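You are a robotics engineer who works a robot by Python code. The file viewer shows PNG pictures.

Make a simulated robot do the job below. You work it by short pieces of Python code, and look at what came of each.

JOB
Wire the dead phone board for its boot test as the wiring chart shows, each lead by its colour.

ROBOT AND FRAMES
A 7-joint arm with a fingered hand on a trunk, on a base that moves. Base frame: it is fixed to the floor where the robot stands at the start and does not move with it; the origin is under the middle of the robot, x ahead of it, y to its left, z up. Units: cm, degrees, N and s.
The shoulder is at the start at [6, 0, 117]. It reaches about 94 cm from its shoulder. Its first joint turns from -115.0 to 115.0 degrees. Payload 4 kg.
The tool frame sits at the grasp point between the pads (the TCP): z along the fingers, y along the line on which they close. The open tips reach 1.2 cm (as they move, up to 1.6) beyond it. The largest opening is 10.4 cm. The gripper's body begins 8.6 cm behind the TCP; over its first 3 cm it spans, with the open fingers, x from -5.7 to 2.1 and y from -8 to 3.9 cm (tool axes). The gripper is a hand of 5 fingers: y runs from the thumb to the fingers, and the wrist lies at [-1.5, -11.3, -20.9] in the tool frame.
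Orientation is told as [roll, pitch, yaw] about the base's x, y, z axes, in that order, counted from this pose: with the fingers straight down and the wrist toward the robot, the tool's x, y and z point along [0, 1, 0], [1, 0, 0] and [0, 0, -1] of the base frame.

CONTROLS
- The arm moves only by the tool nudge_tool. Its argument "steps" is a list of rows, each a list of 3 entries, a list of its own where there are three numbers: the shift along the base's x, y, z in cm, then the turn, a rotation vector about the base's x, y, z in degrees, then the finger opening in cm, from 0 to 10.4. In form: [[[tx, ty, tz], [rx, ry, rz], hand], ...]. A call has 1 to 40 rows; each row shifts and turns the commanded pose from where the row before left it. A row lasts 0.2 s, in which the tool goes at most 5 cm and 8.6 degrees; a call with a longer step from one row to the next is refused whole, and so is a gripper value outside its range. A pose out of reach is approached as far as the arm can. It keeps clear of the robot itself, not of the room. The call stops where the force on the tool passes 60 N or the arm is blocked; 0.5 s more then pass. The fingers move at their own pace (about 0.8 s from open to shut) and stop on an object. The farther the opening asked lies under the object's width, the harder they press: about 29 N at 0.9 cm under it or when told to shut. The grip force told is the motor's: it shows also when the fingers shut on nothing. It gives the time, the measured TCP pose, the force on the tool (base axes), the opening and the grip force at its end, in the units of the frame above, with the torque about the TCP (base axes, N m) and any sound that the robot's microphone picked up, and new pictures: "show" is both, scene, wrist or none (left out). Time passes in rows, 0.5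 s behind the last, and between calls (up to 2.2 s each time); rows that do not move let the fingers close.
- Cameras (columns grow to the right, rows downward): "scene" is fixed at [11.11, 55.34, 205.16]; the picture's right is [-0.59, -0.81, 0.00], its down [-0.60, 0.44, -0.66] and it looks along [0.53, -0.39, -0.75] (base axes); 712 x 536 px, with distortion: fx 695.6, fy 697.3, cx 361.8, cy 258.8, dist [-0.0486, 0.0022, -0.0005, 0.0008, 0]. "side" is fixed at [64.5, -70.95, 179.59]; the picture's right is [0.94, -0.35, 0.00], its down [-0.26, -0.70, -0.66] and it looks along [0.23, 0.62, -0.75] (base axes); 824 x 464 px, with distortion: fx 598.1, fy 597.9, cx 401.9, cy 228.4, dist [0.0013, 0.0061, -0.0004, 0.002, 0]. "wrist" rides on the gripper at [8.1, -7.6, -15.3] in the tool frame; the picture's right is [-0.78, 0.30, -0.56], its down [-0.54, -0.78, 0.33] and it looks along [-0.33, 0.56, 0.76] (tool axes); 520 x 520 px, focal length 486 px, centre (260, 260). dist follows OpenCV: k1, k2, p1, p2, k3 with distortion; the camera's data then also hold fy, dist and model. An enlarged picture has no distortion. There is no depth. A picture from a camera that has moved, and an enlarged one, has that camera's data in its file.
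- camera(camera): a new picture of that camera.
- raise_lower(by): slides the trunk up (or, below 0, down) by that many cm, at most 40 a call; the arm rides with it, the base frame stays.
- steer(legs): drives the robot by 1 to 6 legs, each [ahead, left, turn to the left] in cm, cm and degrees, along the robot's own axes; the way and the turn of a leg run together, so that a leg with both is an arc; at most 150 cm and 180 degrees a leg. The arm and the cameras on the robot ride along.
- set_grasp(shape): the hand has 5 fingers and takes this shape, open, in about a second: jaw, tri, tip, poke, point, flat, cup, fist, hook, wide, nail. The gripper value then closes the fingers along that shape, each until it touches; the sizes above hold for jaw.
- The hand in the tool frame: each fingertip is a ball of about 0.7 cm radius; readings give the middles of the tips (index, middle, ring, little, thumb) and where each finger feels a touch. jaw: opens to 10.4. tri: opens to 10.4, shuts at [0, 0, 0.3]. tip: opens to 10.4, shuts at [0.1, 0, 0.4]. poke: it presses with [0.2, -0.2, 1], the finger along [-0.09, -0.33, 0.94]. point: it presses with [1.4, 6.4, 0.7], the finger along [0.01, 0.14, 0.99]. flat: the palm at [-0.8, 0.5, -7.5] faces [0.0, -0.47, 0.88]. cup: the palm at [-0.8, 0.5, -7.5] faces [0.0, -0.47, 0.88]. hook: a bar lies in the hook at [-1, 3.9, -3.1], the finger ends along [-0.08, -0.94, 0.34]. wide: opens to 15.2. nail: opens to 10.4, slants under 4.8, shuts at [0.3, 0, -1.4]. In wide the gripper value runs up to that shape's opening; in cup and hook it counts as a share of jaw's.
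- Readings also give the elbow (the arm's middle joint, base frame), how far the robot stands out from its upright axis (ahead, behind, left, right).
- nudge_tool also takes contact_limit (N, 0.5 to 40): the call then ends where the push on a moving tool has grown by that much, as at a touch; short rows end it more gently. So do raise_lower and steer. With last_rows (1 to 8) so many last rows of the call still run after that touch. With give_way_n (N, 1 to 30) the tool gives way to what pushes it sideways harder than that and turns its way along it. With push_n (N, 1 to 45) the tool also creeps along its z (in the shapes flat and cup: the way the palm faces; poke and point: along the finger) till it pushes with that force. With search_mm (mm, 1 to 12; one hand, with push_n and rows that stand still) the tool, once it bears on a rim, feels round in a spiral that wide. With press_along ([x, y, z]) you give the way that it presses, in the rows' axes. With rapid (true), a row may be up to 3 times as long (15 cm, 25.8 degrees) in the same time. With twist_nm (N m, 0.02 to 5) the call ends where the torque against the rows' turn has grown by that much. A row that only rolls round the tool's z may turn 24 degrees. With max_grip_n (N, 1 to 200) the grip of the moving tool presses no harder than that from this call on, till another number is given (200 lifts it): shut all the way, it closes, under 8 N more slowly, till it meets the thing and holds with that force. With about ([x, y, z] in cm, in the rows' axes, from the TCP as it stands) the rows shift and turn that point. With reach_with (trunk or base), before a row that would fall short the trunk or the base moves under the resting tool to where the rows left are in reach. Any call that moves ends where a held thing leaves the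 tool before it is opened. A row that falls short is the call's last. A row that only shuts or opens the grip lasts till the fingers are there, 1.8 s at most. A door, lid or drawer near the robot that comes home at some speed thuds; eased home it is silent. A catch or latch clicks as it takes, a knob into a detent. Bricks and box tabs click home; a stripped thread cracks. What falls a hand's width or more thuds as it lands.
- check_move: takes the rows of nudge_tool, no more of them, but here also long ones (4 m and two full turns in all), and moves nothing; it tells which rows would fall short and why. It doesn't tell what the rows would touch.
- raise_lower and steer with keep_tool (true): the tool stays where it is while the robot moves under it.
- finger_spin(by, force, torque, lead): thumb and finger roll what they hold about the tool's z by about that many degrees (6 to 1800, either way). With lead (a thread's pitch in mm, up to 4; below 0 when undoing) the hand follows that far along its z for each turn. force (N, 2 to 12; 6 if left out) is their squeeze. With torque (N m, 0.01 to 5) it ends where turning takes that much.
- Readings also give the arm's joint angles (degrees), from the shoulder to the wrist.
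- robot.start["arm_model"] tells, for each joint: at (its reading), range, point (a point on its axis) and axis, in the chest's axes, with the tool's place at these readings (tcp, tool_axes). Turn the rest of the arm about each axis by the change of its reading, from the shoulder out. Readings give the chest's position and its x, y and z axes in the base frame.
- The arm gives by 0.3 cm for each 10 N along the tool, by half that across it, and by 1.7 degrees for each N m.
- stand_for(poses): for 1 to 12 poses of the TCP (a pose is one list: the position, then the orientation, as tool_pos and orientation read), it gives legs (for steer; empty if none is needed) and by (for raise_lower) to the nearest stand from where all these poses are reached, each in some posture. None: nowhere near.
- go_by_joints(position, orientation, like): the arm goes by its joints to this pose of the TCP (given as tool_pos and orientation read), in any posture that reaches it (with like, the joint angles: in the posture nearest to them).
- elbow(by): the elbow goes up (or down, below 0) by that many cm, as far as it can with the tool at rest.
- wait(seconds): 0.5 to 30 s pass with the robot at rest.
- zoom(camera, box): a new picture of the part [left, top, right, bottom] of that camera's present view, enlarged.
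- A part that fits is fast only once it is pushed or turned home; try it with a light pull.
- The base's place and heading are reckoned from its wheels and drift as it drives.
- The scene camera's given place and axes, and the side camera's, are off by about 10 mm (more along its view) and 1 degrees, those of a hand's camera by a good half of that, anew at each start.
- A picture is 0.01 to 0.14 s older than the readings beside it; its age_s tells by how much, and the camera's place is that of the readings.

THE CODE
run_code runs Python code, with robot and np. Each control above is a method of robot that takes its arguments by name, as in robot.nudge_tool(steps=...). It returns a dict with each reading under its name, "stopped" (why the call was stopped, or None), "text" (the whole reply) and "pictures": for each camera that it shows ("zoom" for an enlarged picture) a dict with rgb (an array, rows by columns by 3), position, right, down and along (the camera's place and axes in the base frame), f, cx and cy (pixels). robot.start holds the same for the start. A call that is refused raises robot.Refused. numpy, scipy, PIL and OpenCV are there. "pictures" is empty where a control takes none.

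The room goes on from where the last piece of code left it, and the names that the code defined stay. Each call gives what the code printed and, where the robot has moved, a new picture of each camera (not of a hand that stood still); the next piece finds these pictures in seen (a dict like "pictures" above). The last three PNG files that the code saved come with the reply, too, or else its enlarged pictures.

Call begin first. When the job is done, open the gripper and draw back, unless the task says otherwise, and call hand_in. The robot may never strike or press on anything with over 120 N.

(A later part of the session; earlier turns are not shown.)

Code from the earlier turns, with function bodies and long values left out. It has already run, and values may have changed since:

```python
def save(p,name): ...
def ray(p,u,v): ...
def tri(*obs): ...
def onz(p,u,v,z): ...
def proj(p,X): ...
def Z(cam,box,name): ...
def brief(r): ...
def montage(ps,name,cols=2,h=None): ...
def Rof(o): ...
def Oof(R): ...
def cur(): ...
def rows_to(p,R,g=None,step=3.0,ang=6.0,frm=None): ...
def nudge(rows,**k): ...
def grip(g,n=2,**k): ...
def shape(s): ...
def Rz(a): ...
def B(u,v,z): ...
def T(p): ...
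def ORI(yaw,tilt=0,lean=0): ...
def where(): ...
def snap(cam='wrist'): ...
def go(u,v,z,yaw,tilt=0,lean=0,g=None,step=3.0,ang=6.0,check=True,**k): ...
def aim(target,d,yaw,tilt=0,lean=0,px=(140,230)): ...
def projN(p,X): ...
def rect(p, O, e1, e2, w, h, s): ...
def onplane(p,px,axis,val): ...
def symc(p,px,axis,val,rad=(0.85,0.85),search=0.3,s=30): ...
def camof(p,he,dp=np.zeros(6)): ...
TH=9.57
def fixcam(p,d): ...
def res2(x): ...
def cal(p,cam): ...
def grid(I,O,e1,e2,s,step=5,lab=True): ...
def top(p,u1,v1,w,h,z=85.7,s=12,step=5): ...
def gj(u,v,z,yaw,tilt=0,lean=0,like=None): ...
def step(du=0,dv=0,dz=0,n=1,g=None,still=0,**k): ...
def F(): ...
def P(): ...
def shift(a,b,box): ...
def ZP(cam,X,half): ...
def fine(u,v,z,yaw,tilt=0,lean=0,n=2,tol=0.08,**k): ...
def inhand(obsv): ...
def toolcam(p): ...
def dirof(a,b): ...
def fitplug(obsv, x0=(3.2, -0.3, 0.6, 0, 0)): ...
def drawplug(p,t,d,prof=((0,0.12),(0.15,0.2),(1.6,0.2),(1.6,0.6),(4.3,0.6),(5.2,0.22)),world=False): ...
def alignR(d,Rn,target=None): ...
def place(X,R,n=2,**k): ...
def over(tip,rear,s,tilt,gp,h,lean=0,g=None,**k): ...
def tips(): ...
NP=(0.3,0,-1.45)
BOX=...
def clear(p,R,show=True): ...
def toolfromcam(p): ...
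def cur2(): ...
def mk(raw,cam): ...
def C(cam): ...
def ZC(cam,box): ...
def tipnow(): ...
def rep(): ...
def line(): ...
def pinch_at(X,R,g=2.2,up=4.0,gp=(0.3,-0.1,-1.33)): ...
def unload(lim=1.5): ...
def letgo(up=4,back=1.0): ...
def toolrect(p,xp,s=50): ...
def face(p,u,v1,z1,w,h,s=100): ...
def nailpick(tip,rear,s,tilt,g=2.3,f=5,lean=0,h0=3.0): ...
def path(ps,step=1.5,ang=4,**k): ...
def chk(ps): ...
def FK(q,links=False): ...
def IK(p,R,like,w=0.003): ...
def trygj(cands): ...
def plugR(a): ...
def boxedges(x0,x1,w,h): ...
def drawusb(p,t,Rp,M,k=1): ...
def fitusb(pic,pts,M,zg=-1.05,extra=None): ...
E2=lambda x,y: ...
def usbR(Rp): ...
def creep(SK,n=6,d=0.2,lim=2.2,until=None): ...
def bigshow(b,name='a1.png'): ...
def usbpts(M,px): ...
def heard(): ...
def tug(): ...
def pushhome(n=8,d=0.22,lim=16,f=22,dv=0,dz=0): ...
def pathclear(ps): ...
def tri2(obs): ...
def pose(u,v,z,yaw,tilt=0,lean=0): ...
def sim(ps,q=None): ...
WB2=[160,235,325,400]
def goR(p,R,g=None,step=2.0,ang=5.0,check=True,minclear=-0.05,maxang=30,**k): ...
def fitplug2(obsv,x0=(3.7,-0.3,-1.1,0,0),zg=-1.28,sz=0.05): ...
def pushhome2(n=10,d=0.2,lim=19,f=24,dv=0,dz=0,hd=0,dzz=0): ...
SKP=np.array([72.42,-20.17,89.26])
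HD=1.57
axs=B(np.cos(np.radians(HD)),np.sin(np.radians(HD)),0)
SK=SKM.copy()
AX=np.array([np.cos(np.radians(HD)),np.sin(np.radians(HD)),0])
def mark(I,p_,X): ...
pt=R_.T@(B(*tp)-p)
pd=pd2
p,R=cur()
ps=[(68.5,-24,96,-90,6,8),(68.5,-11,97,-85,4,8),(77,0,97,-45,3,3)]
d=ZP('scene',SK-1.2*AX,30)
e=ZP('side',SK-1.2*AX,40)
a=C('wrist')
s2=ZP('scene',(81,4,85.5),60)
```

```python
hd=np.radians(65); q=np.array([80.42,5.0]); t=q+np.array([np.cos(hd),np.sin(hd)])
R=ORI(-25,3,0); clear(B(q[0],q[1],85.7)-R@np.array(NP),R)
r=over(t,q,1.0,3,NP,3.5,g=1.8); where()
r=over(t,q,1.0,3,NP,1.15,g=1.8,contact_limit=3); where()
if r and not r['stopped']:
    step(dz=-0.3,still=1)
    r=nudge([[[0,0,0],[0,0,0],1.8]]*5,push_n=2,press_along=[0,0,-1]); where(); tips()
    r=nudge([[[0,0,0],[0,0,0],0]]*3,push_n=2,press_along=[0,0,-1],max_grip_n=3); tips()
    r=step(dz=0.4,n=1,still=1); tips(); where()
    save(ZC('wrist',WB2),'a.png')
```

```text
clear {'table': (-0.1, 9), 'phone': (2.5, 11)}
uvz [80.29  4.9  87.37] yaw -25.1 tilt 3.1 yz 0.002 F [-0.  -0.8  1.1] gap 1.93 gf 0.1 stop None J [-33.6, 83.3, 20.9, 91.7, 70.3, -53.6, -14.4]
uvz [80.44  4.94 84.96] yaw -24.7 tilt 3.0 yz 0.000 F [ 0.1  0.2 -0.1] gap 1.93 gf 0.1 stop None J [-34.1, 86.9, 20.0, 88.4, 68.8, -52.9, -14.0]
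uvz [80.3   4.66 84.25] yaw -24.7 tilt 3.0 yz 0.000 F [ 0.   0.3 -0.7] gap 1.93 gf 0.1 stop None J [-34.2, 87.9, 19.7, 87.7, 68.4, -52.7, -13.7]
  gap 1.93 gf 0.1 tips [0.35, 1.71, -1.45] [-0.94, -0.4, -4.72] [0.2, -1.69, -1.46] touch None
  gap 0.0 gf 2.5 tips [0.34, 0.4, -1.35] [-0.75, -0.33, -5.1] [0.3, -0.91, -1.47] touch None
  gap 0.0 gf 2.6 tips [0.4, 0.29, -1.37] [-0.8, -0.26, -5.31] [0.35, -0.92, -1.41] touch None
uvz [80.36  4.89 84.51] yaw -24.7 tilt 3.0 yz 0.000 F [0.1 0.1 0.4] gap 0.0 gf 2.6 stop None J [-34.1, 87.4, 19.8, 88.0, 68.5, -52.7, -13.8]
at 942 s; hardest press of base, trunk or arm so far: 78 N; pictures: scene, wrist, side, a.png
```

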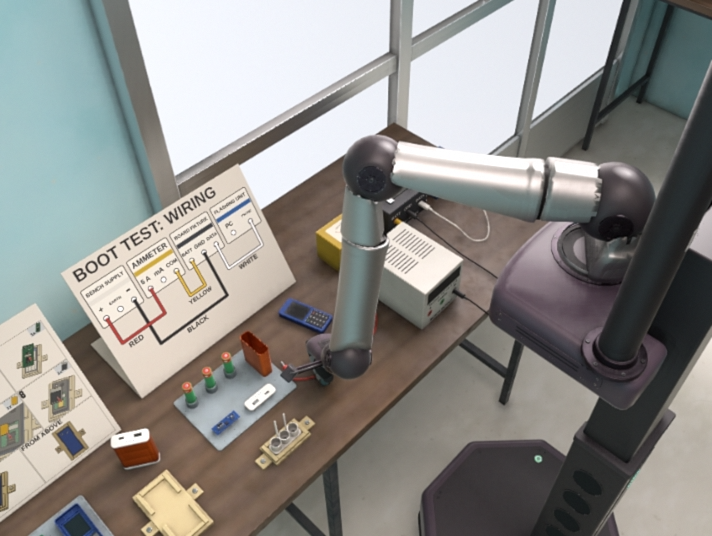

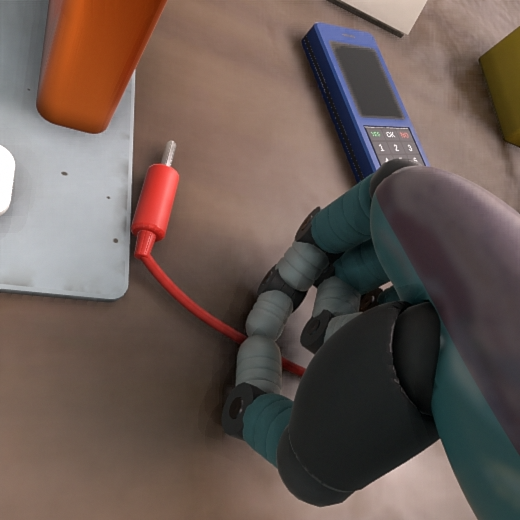

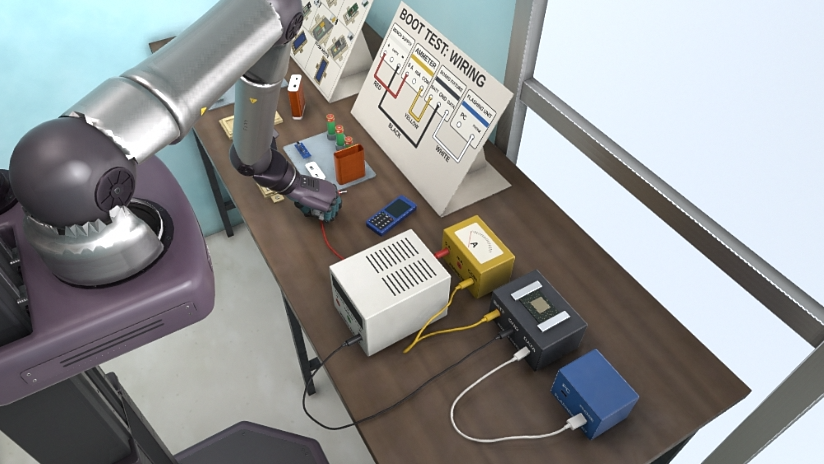

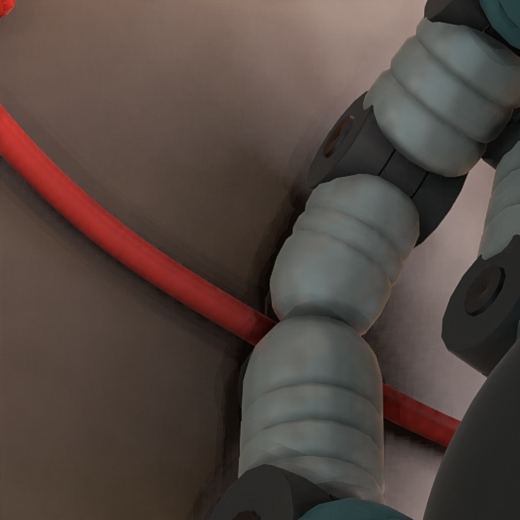

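```python
r=step(dz=-0.35,still=2); where(); tips()
r=step(du=-2.2,dv=-0.3,n=5,still=1); where(); tips()
save(ZC('wrist',WB2),'a.png')
```

```text
uvz [80.4   4.68 84.32] yaw -24.7 tilt 3.0 yz 0.000 F [-0.4 -1.   3.5] gap 0.0 gf 3.2 stop None J [-34.2, 87.8, 19.8, 87.6, 68.5, -52.7, -13.9]
  gap 0.0 gf 3.2 tips [0.36, 0.27, -1.36] [-0.8, -0.26, -5.31] [0.33, -0.83, -1.51] touch None
uvz [78.27  4.43 84.4 ] yaw -24.8 tilt 3.0 yz 0.000 F [1.3 1.  2.7] gap 0.0 gf 3.3 stop None J [-35.3, 87.8, 20.1, 90.4, 67.5, -54.3, -10.3]
  gap 0.0 gf 3.3 tips [0.36, 0.27, -1.36] [-0.8, -0.26, -5.31] [0.33, -0.83, -1.51] touch None
at 945 s; hardest press of base, trunk or arm so far: 78 N; pictures: scene, wrist, side, a.png
```

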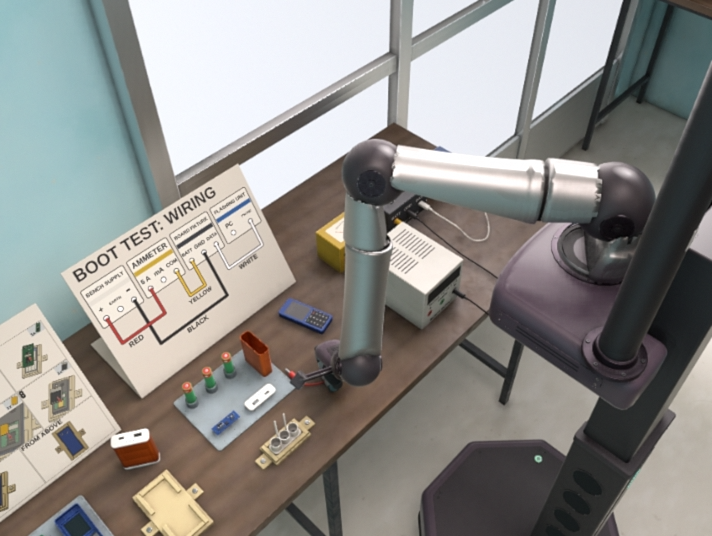

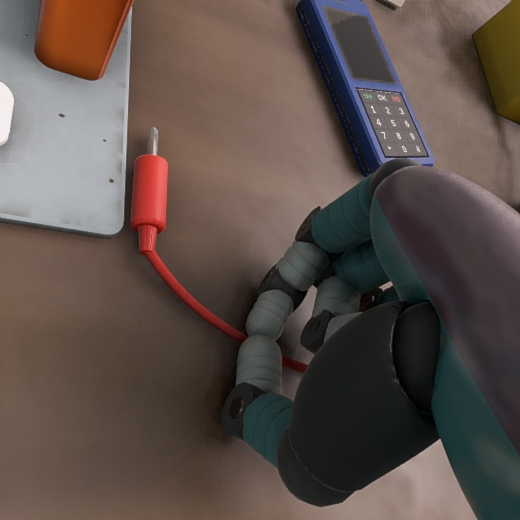

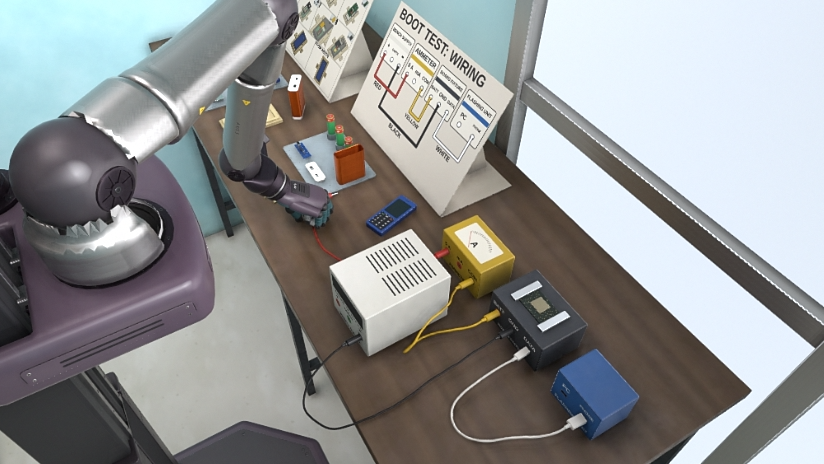

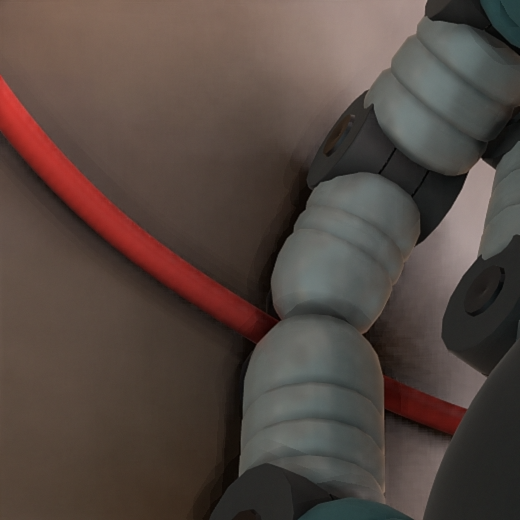

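```python
step(dz=0.08)
r=step(du=-6.0,dv=-4.5,n=14,still=1); where()
grip(2.0,max_grip_n=5); step(dz=7,n=4); where()
a=C('wrist'); s2=ZP('scene',(77,3,85.5),50); s3=ZP('side',(77,3,85.5),60)
montage([top(x,86,12,18,18,z=85.6,s=35,step=1) for x in (a,s2,s3)],'m2.png',3)
```

```text
uvz [72.32 -0.15 84.45] yaw -24.7 tilt 3.0 yz 0.000 F [0.9 1.2 2. ] gap 0.0 gf 3.2 stop None J [-36.3, 88.3, 19.4, 102.0, 60.6, -59.0, 3.4]
uvz [ 7.232e+01 -8.000e-02  9.142e+01] yaw -24.7 tilt 3.0 yz 0.000 F [-0.3  0.2 -0.1] gap 2.08 gf 0.2 stop None J [-34.6, 77.0, 21.8, 111.8, 64.6, -59.7, 1.1]
at 954 s; hardest press of base, trunk or arm so far: 78 N; pictures: scene, wrist, side, m2.png
```

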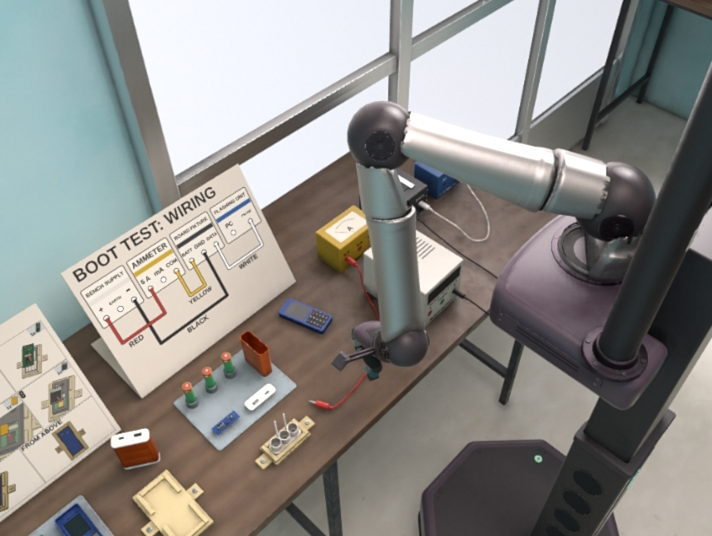

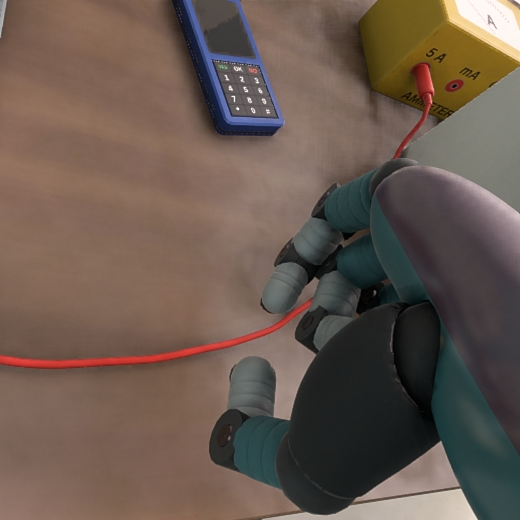

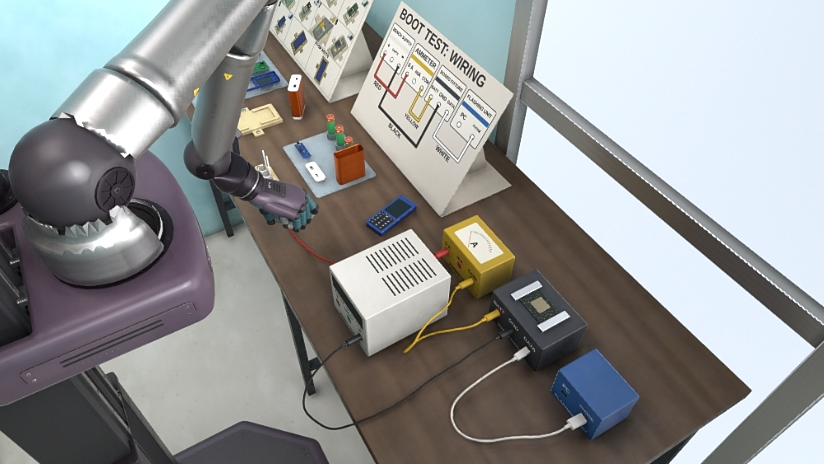

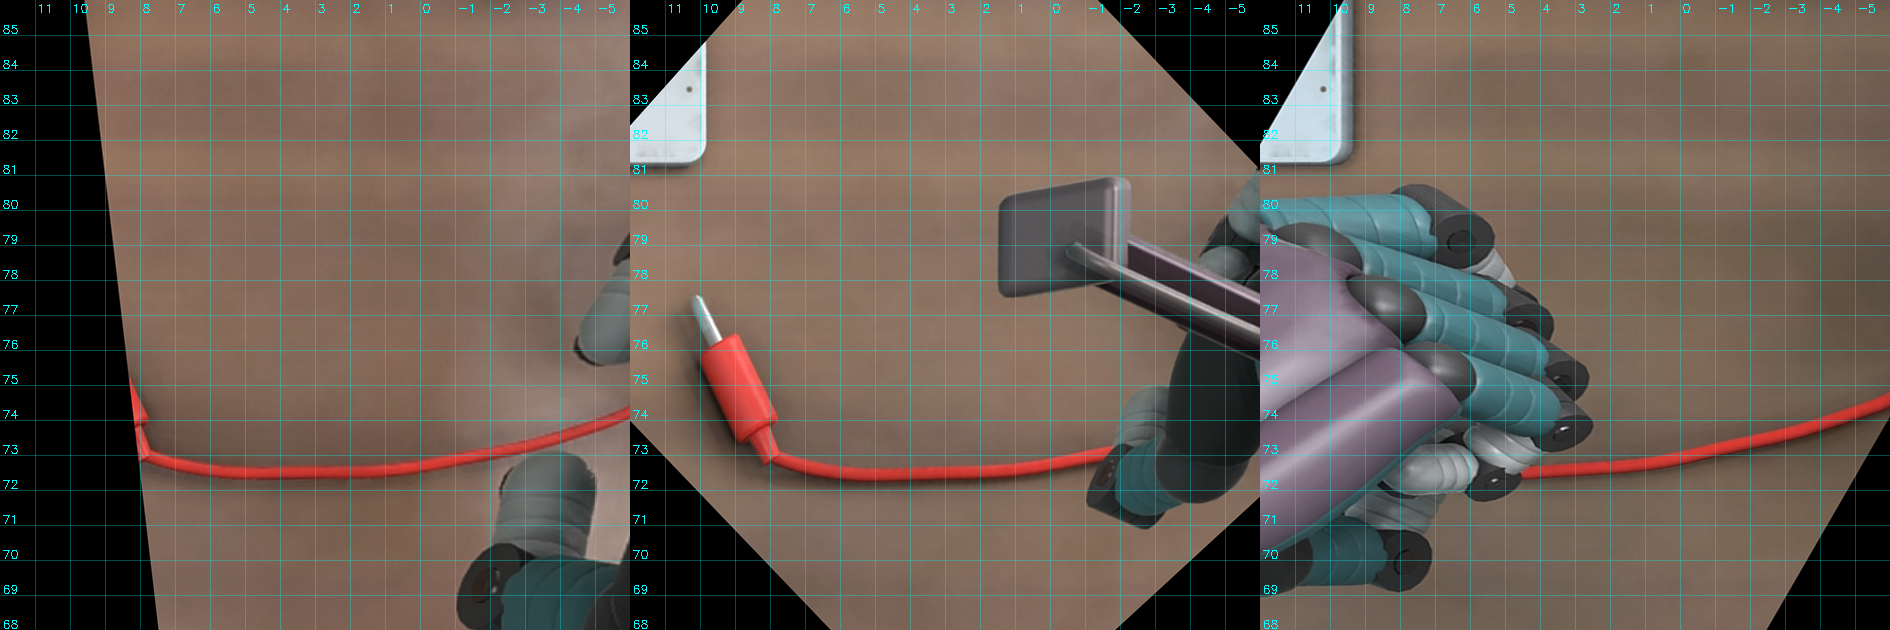

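```python
hd=np.radians(88); q=np.array([72.5,4.3]); t=q+np.array([np.cos(hd),np.sin(hd)])
R=ORI(-2,3,0); clear(B(q[0],q[1],85.7)-R@np.array(NP),R)
grip(1.8)
r=over(t,q,1.0,3,NP,3.0,g=1.8); where()
r=over(t,q,1.0,3,NP,0.8,g=1.8,contact_limit=3); where()
if r:
    r=nudge([[[0,0,0],[0,0,0],0]]*3,max_grip_n=3); tips()
    for i in range(4):
        if F()[2]>1.5: break
        step(dz=-0.15,still=2); print(P(),F())
    r=step(du=0.8,dv=-9,n=16,still=1); where()
    save(ZC('wrist',[60,150,400,490]),'a.png')
```

```text
clear {'table': (-0.1, 9)}
uvz [72.57  4.28 86.83] yaw -2.1 tilt 2.8 yz 0.000 F [-0.1  0.  -1.1] gap 1.9 gf 0.1 stop None J [-38.7, 83.3, 16.9, 105.4, 46.8, -54.7, -4.2]
uvz [72.47  3.86 84.57] yaw -1.6 tilt 3.5 yz -0.003 F [ 0.1 -0.2  0.3] gap 1.9 gf 0.0 stop None J [-38.5, 86.9, 16.0, 103.2, 43.5, -54.9, -2.2]
  gap 0.0 gf 3.3 tips [0.44, 0.48, -1.3] [-0.82, -0.41, -4.7] [0.17, -0.56, -1.29] touch None
[72.56  3.9  84.58] [-0.8 -0.8  2.2]
uvz [73.18 -5.16 84.53] yaw -1.7 tilt 3.5 yz -0.003 F [-0.6  2.   3.6] gap 0.0 gf 3.4 stop None J [-30.0, 88.2, 9.4, 111.6, 28.2, -58.8, 7.2]
at 968 s; hardest press of base, trunk or arm so far: 78 N; pictures: scene, wrist, side, a.png
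```

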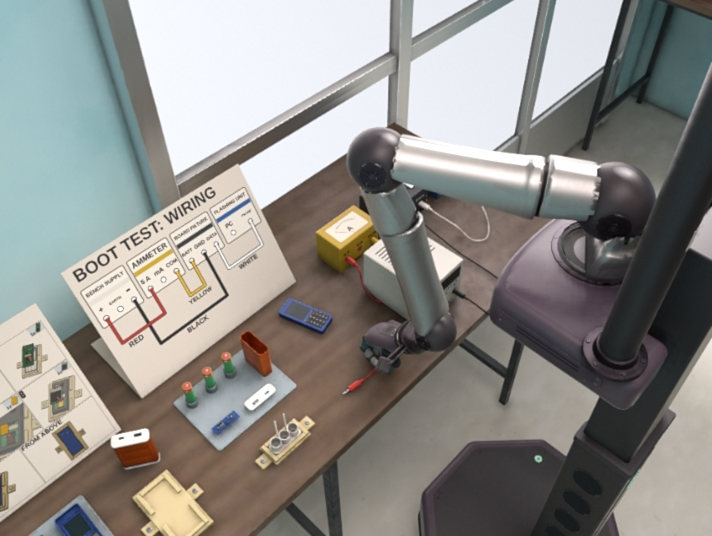

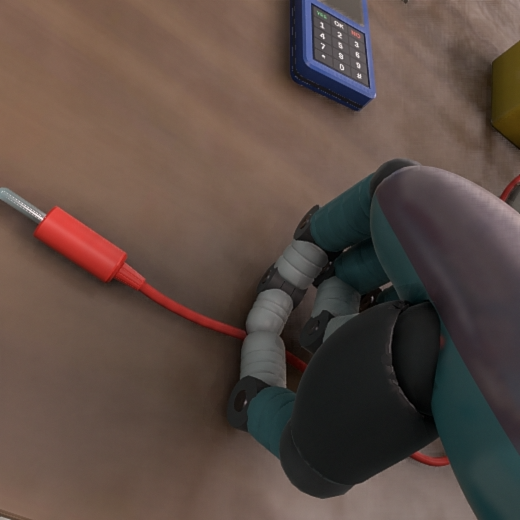

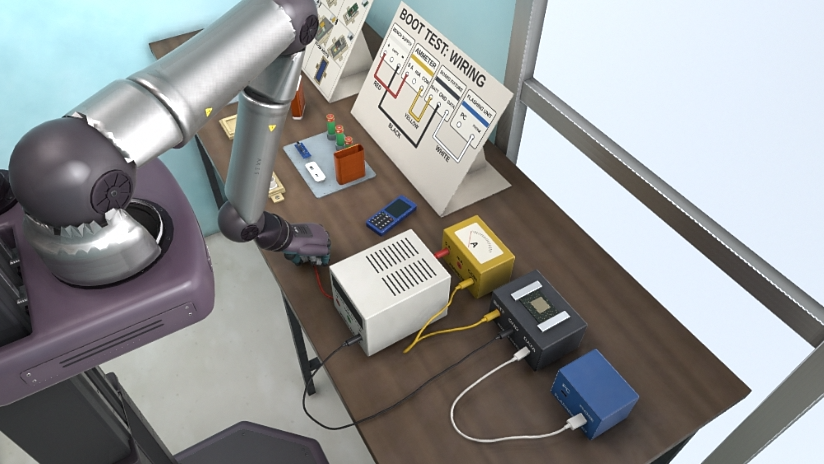

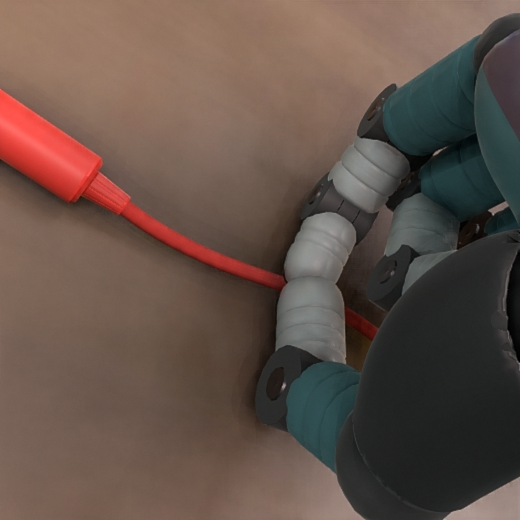

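```python
r=step(dv=2.0,n=5,still=1)
grip(2.0,max_grip_n=5); step(dz=7,dv=4,n=5); where()
a=C('wrist'); s2=ZP('scene',(73,3,85.5),50); s3=ZP('side',(73,3,85.5),60)
montage([top(x,82,12,18,18,z=85.63,s=35,step=1) for x in (a,s2,s3)],'m2.png',3)
```

```text
uvz [73.23  0.87 91.41] yaw -1.6 tilt 3.4 yz 0.000 F [-0.1  0.6  0.4] gap 2.12 gf 0.0 stop None J [-35.1, 75.4, 15.0, 115.5, 42.0, -54.3, -0.7]
at 973 s; hardest press of base, trunk or arm so far: 78 N; pictures: scene, wrist, side, m2.png
```

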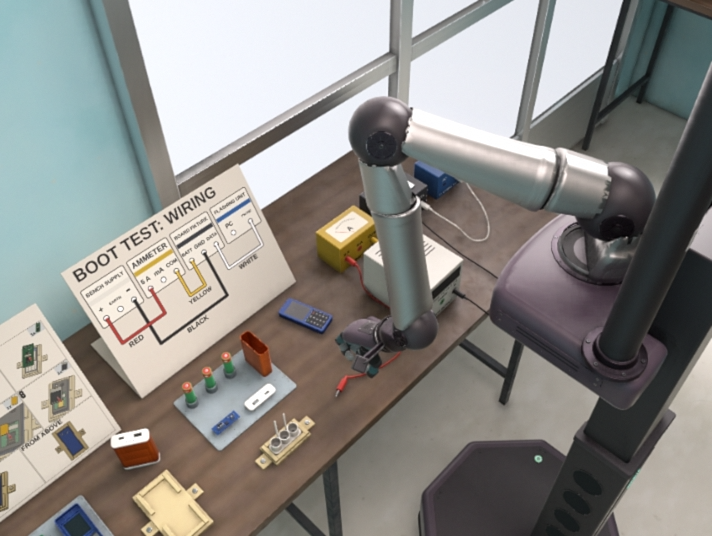

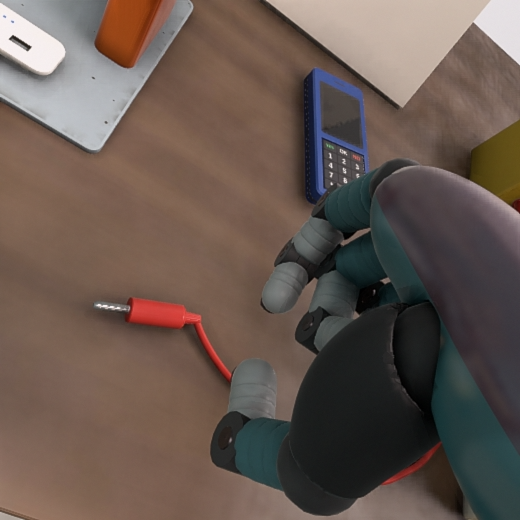

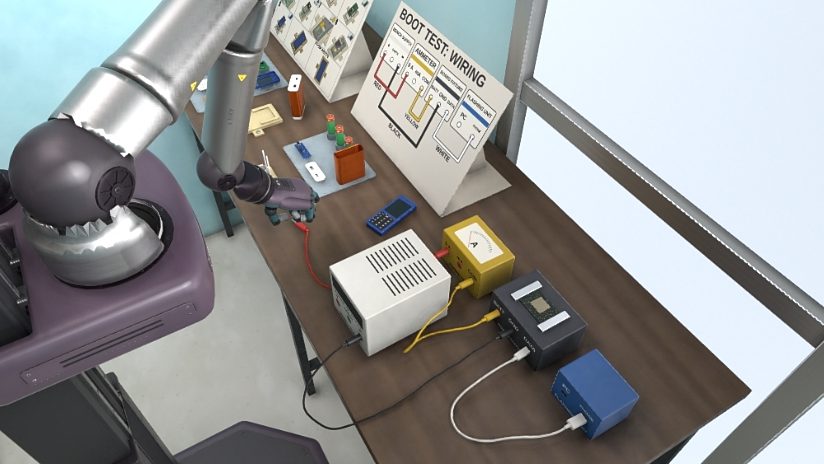

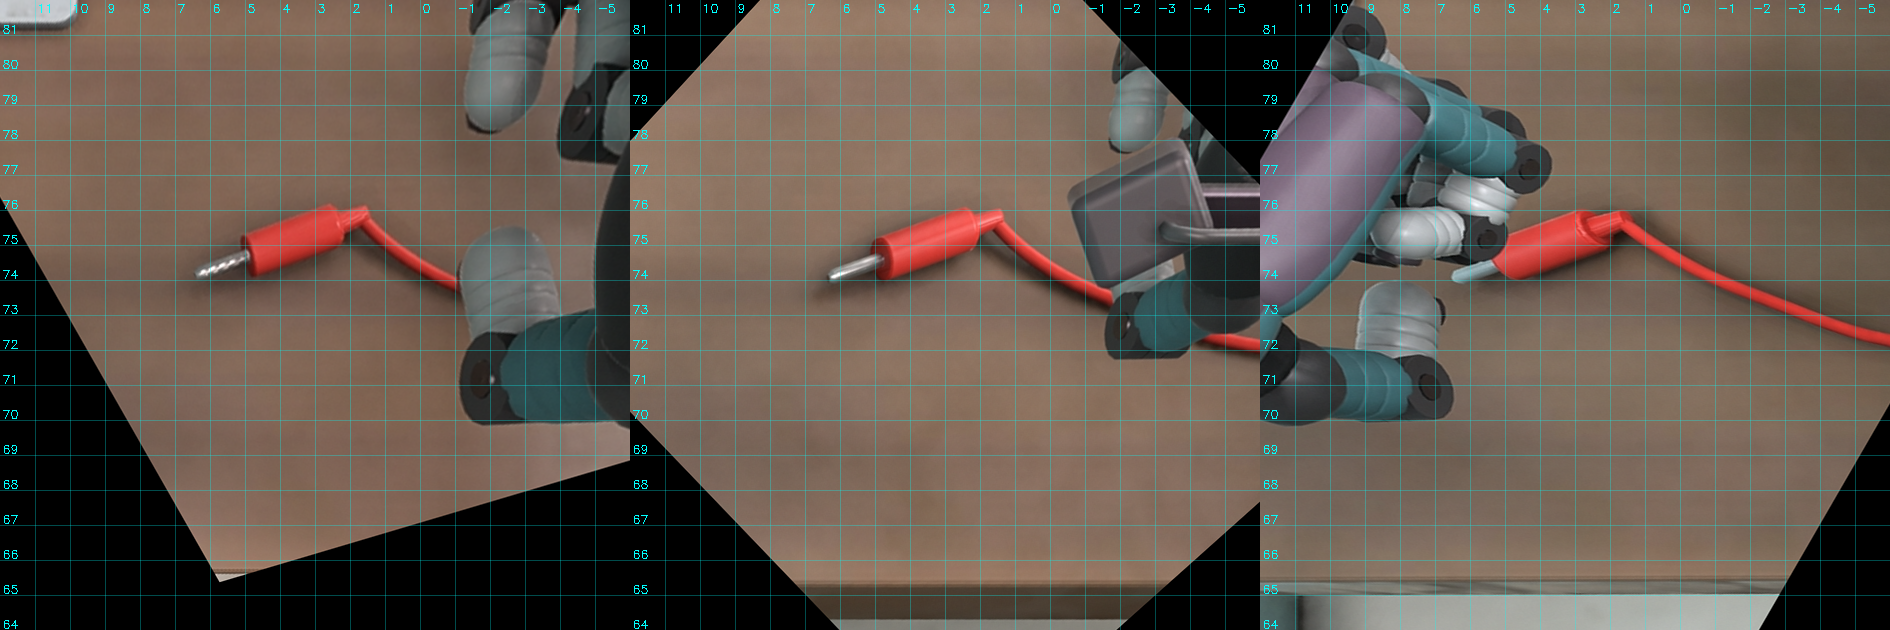

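```python
ps=[(75.2,3,91,19.6,11,0)]
sim(ps)
if pathclear(ps)>0.9 and chk(ps):
    grip(2.2); path(ps,step=2,ang=4)
    a=ZP('wrist',(75,4,85.63),90); montage([top(a,80,11,14,10,z=85.63,s=45,step=1)],'m2.png',1)
    o=nailpick((74.1,6.35),(75.85,1.45),3.4,11,g=2.2,f=5,lean=0)
    where()
    if o:
        grip(0,n=1,max_grip_n=6.5)
        ps=[(74.5,1,90,5,11,2)]
        if chk(ps): path(ps,step=1,ang=3)
        b=ZC('wrist',WB2); p,R=cur(); X=T(p+R@np.array([1.8,0,-1.2])); d=ZP('scene',X,25)
        montage([b,d],'m1.png',2)
```

```text
(75.2, 3, 91, 19.6, 11, 0) [-25.  76.  12. 114.   8. -49.   1.] 0.0 [ 75.12  -9.16 144.98]
(75.2, 3, 91, 19.6, 11, 0) 8.4
[(75.2, 3, 91, 19.6, 11, 0)] 4 every row is in reach
uvz [75.15  2.9  90.95] yaw 19.3 tilt 10.9 yz -0.003 F [-0.5 -0.2  0.2] gap 2.31 gf 0.0 stop None J [-25.8, 76.2, 11.9, 114.3, 8.3, -49.0, 1.6]
  gap 2.31 gf 0.0 tips [0.35, 1.85, -1.42] [-0.91, -0.35, -4.71] [0.17, -1.91, -1.53] touch None
uvz [75.19  3.23 84.38] yaw 19.8 tilt 11.2 yz -0.002 F [ 0.  -1.6  6.4] gap 2.23 gf 0.0 stop None J [-26.2, 87.6, 11.0, 104.4, 5.3, -50.2, 2.2]
  gap 2.23 gf 0.0 tips [0.35, 1.85, -1.42] [-0.91, -0.35, -4.71] [0.37, -1.92, -1.47] touch [[0.07, 1.7, -0.75], None, None, None, [-0.25, -2.07, -0.85]]
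  gap 0.82 gf 4.6 tips [0.36, 1.06, -1.41] [-0.86, -0.36, -4.97] [0.28, -1.21, -1.58] touch [[0.14, 0.74, -1.19], None, None, None, [0.23, -0.71, -1.41]]
  gap 0.68 gf 4.9 tips [0.38, 0.9, -1.26] [-0.9, -0.36, -5.61] [0.2, -1.27, -1.46] touch [[0.27, 0.35, -1.25], None, None, None, [0.22, -0.73, -1.38]]
uvz [75.25  3.1  85.9 ] yaw 19.8 tilt 11.2 yz -0.000 F [-1.2  0.1  0.6] gap 0.68 gf 4.9 stop None J [-26.0, 85.1, 11.1, 106.7, 5.7, -50.1, 2.0]
[(74.5, 1, 90, 5, 11, 2)] 3 every row is in reach
uvz [74.55  1.03 90.13] yaw 5.3 tilt 10.7 yz -0.033 F [ 0.3  0.2 -0.6] gap 0.61 gf 6.9 stop None J [-26.3, 78.1, 14.1, 115.1, 21.3, -52.6, 4.2]
  gap 0.61 gf 6.9 tips [0.37, 0.92, -1.38] [-0.86, -0.33, -5.79] [0.35, -1.3, -1.62] touch [[0.32, 0.39, -1.33], None, None, None, [0.29, -0.78, -1.4]]
at 985 s; hardest press of base, trunk or arm so far: 78 N; pictures: scene, wrist, side, m2.png, m1.png
```

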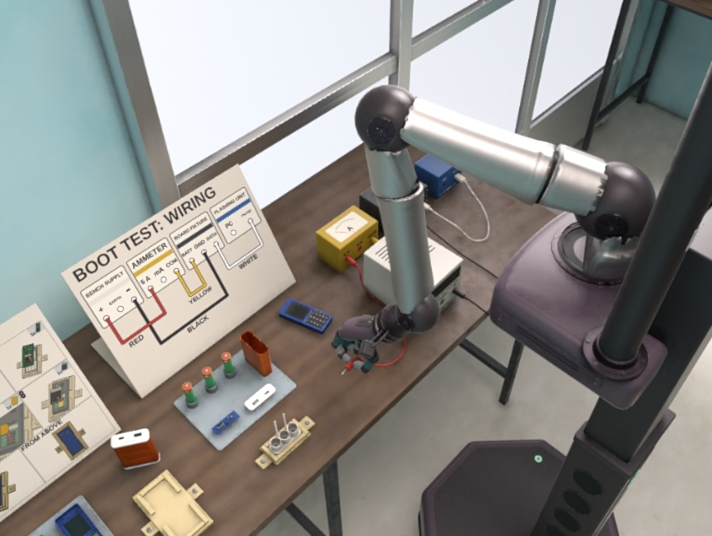

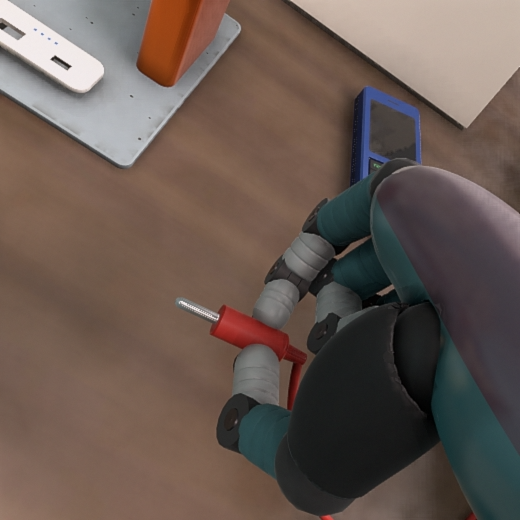

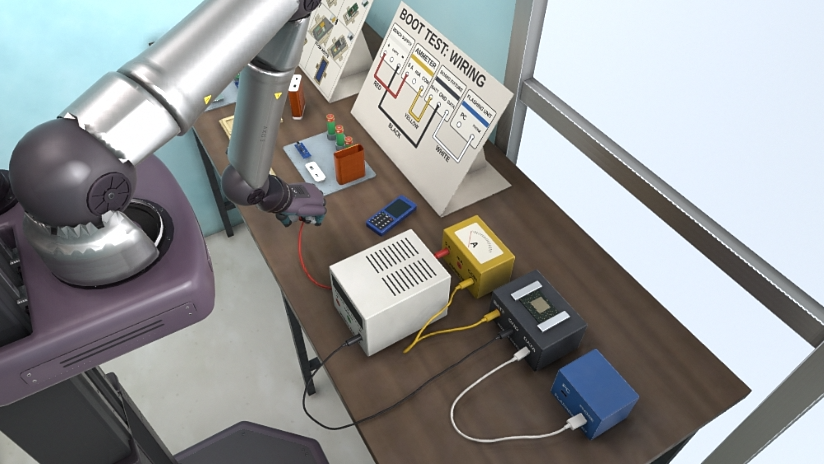

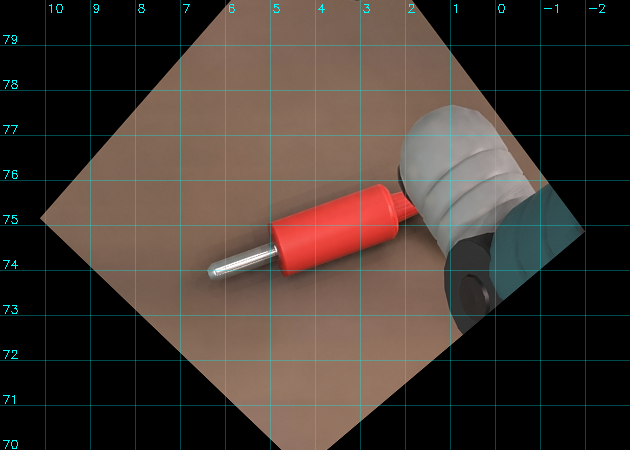

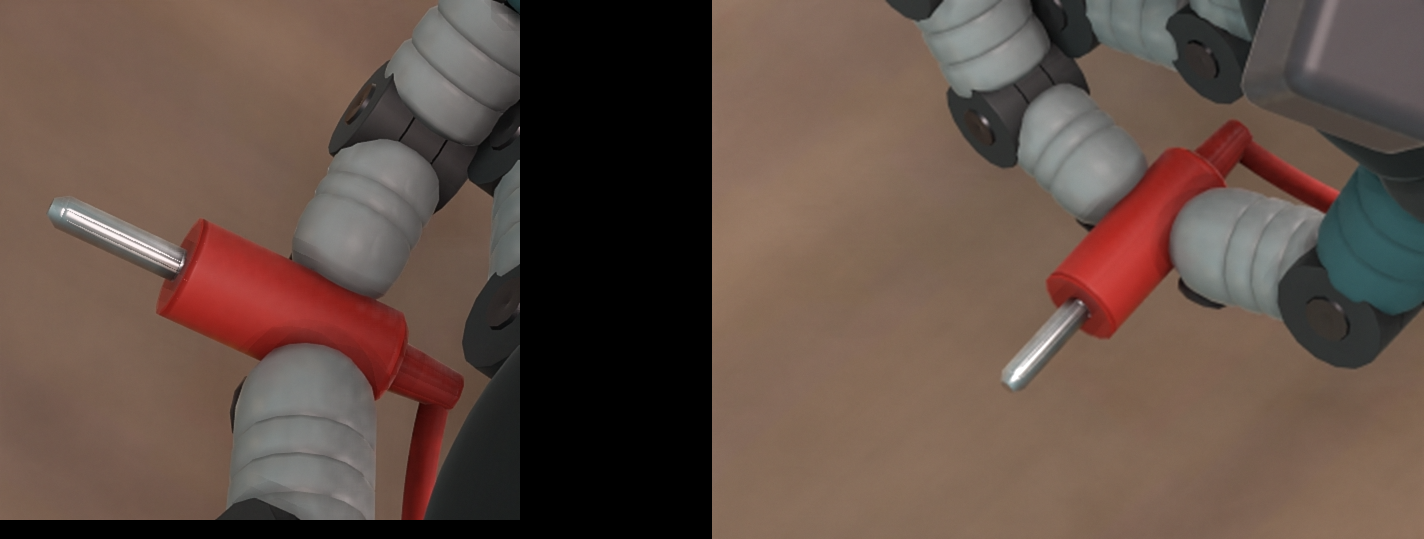

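```python
pt,pd=fitplug2([(b,True,[(0,(51,208)),(1.6,(180,265)),(5.2,(456,393))]),(d,False,[(0,(297,384)),(1.6,(369,306)),(5.2,(529,129))])],sz=0.1)
SK=SKP.copy()
BOX['minus']=[(68.5,72.6),(-29.3,-27.9),(88.6,89.9)]
ps=[(70,0,95,-40,9,6),(66,-7,96,-85,9,8),(66,-16,94,-90,9,8)]
sim(ps)
if pathclear(ps)>0.9 and chk(ps) and path(ps,step=1,ang=3):
    R=alignR(pd,ORI(-90,8,8),axs); print((Rz(-TH)@R).round(2)); clear(B(*(SK+1.6*AX))-R@pt,R)
    r=goR(B(*(SK-2.0*AX))-R@pt,R,step=1,ang=3,contact_limit=5); where()
b=ZC('wrist',WB2); d=ZP('scene',SK-2.2*AX,25); e=ZP('side',SK-2.2*AX,35)
montage([mark(drawplug(x,pt,pd),x,SK) for x in (d,e,b)],'m1.png',2)
```

```text
tip [ 3.6  -0.33 -0.66] ang [-1.6 10.6] grip [ 0.3  -0.23 -1.28] off [ 0.   -0.    0.02  0.03] res 0.6
(70, 0, 95, -40, 9, 6) [-29.  72.  29. 118.  70. -61.  12.] 0.0 [ 73.64  -7.62 147.17]
(66, -7, 96, -85, 9, 8) [-21.  74.  35. 120.  91. -63.  37.] 0.0 [ 75.83 -11.84 146.48]
(66, -16, 94, -90, 9, 8) [-13.  75.  26. 127.  78. -57.  45.] 0.0 [ 77.5  -16.35 145.43]
(70, 0, 95, -40, 9, 6) 9.7
(66, -7, 96, -85, 9, 8) 7.3
(66, -16, 94, -90, 9, 8) 5.1
[(70, 0, 95, -40, 9, 6), (66, -7, 96, -85, 9, 8), (66, -16, 94, -90, 9, 8)] 20 every row is in reach
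uvz [ 65.85 -16.06  93.99] yaw -88.9 tilt 8.9 yz -0.136 F [ 0.2 -0.4 -0.1] gap 0.56 gf 5.9 stop None J [-13.7, 75.9, 25.0, 127.0, 77.9, -56.2, 46.5]
  gap 0.56 gf 5.9 tips [0.36, 0.93, -1.35] [-0.86, -0.33, -5.79] [0.35, -1.32, -1.55] touch [[0.22, 0.44, -1.27], None, None, None, [0.32, -0.7, -1.38]]
[[ 0.98 -0.    0.18]
 [-0.03 -0.99  0.14]
 [ 0.18 -0.14 -0.97]]
clear {'sup': (0.8, 11), 'minus': (2.2, 11)}
uvz [ 67.19 -20.38  87.89] yaw -90.1 tilt 10.4 yz -0.136 F [ 0.4 -0.5 -0.6] gap 0.56 gf 6.3 stop None J [-10.7, 85.6, 16.5, 120.8, 65.3, -53.6, 52.4]
at 998 s; hardest press of base, trunk or arm so far: 78 N; pictures: scene, wrist, side, m1.png
```

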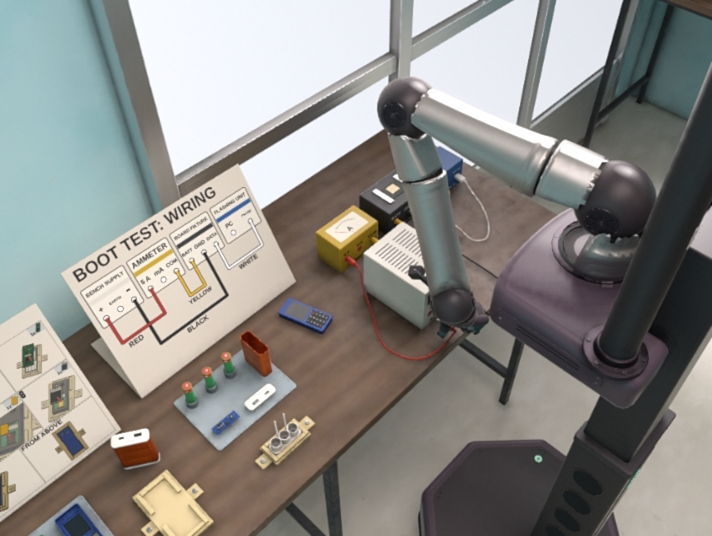

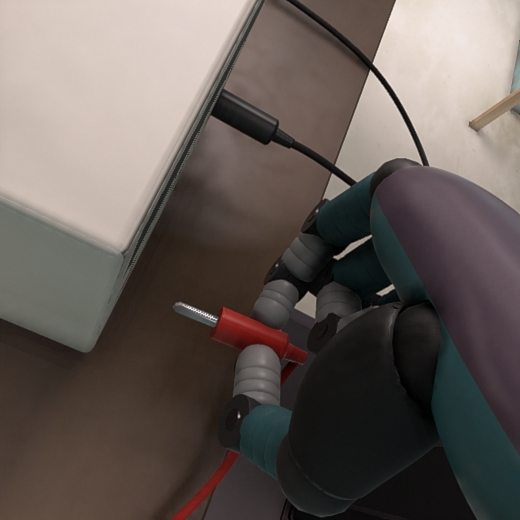

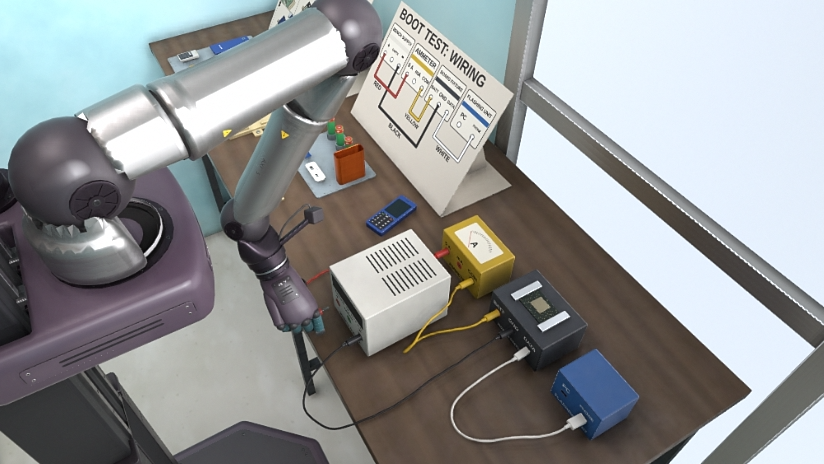

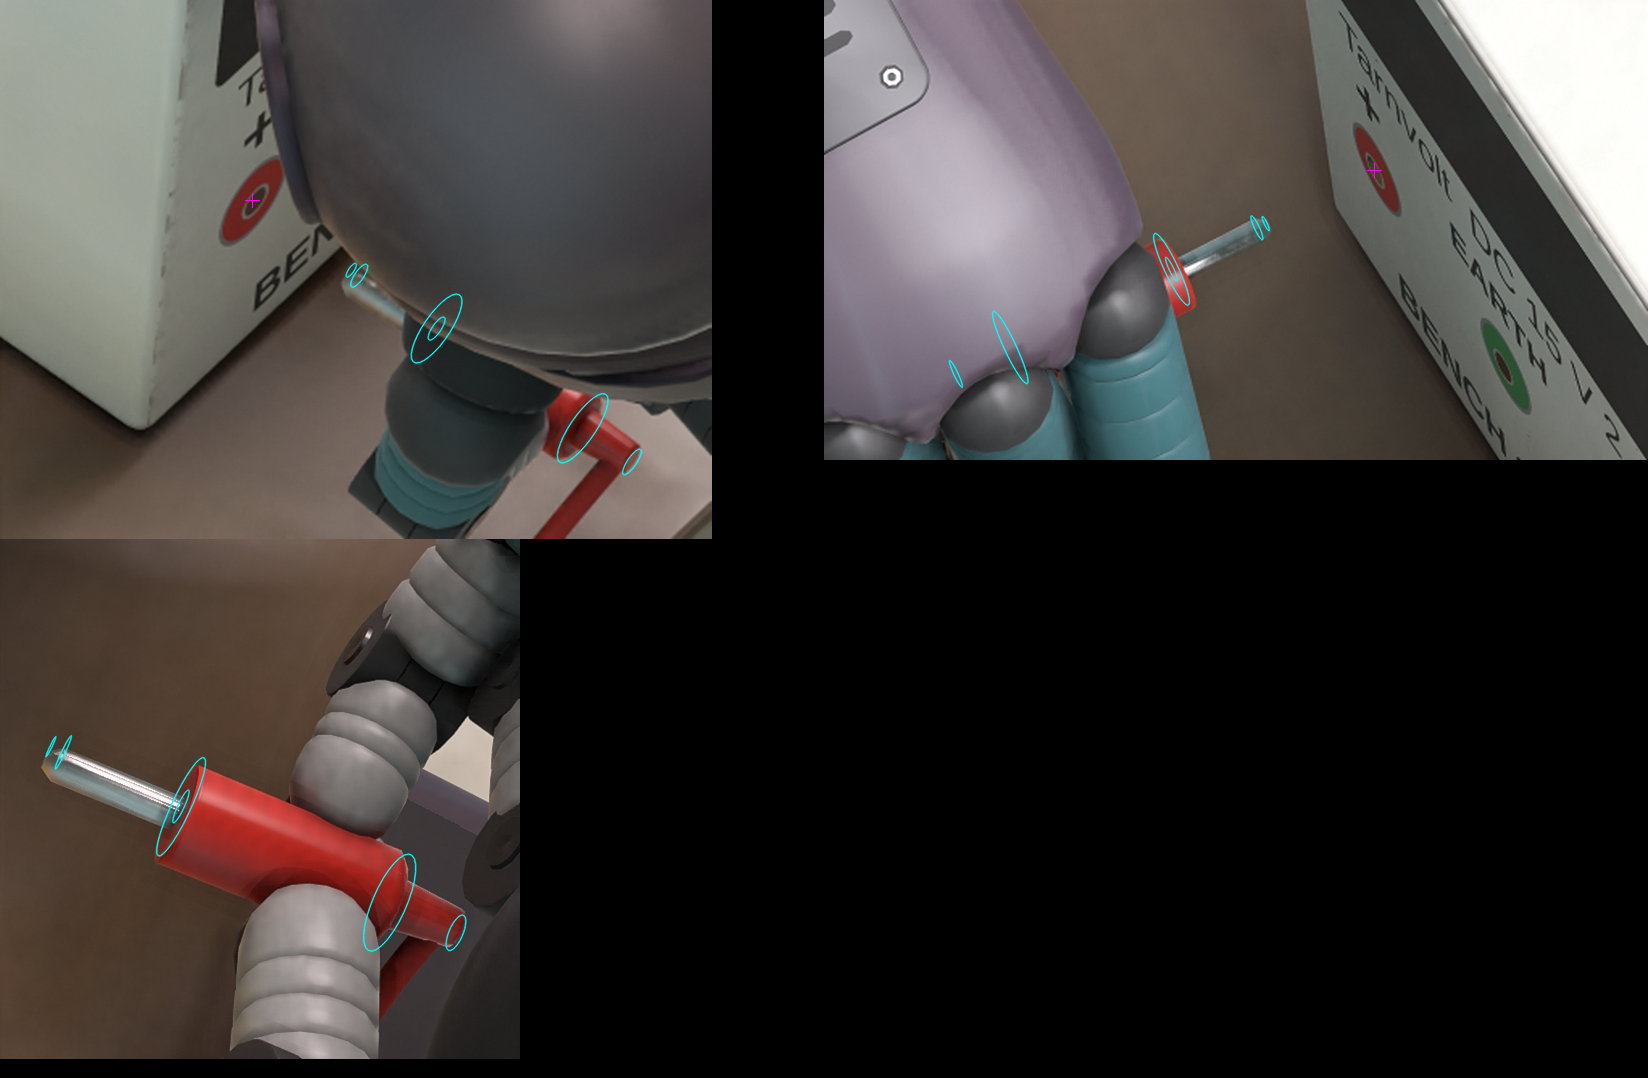

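```python
pt2,pd=fitplug2([(b,True,[(0,(45,222)),(1.6,(176,273)),(5.2,(457,390))]),(d,False,[(0,(345,281)),(5.2,(632,458))]),(e,False,[(0,(441,224)),(1.6,(357,271))])],sz=0.08)
tp,res=tri2([(d,(345,281)),(e,(441,224))]); p,R_=cur2(); pt=R_.T@(B(*tp)-p); print(tp,res,pt)
R=alignR(pd,ORI(-90,8,8),axs); print((Rz(-TH)@R).round(2)); clear(B(*(SK+1.6*AX))-R@pt,R)
place(SK-0.55*AX,R,contact_limit=4); where()
b=ZC('wrist',WB2); d=ZP('scene',SK-1.2*AX,20); e=ZP('side',SK-1.2*AX,25)
montage([mark(drawplug(x,pt,pd),x,SK) for x in (d,e,b)],'m1.png',2)
```

```text
tip [ 3.58 -0.43 -0.51] ang [-3.4 12.6] grip [ 0.3  -0.23 -1.24] off [ 0.01  0.01 -0.01  0.01  0.1   0.03] res 2.3
[ 70.56 -20.1   89.06] 0.5 [ 3.58111199 -0.4024154  -0.4678772 ]
[[ 0.98 -0.03  0.21]
 [-0.06 -0.99  0.13]
 [ 0.21 -0.14 -0.97]]
clear {'sup': (0.9, 7), 'minus': (2.2, 11)}
tip [ 71.9  -20.21  89.33] [1.    0.023 0.008] F [ 0.3 -0.9  0. ] gf 6.5
uvz [ 68.52 -20.39  87.99] yaw -92.0 tilt 12.4 yz -0.144 F [ 0.3 -0.9  0. ] gap 0.56 gf 6.5 stop None J [-9.4, 84.7, 17.2, 120.1, 65.8, -54.2, 52.9]
at 1000 s; hardest press of base, trunk or arm so far: 78 N; pictures: scene, wrist, side, m1.png
```

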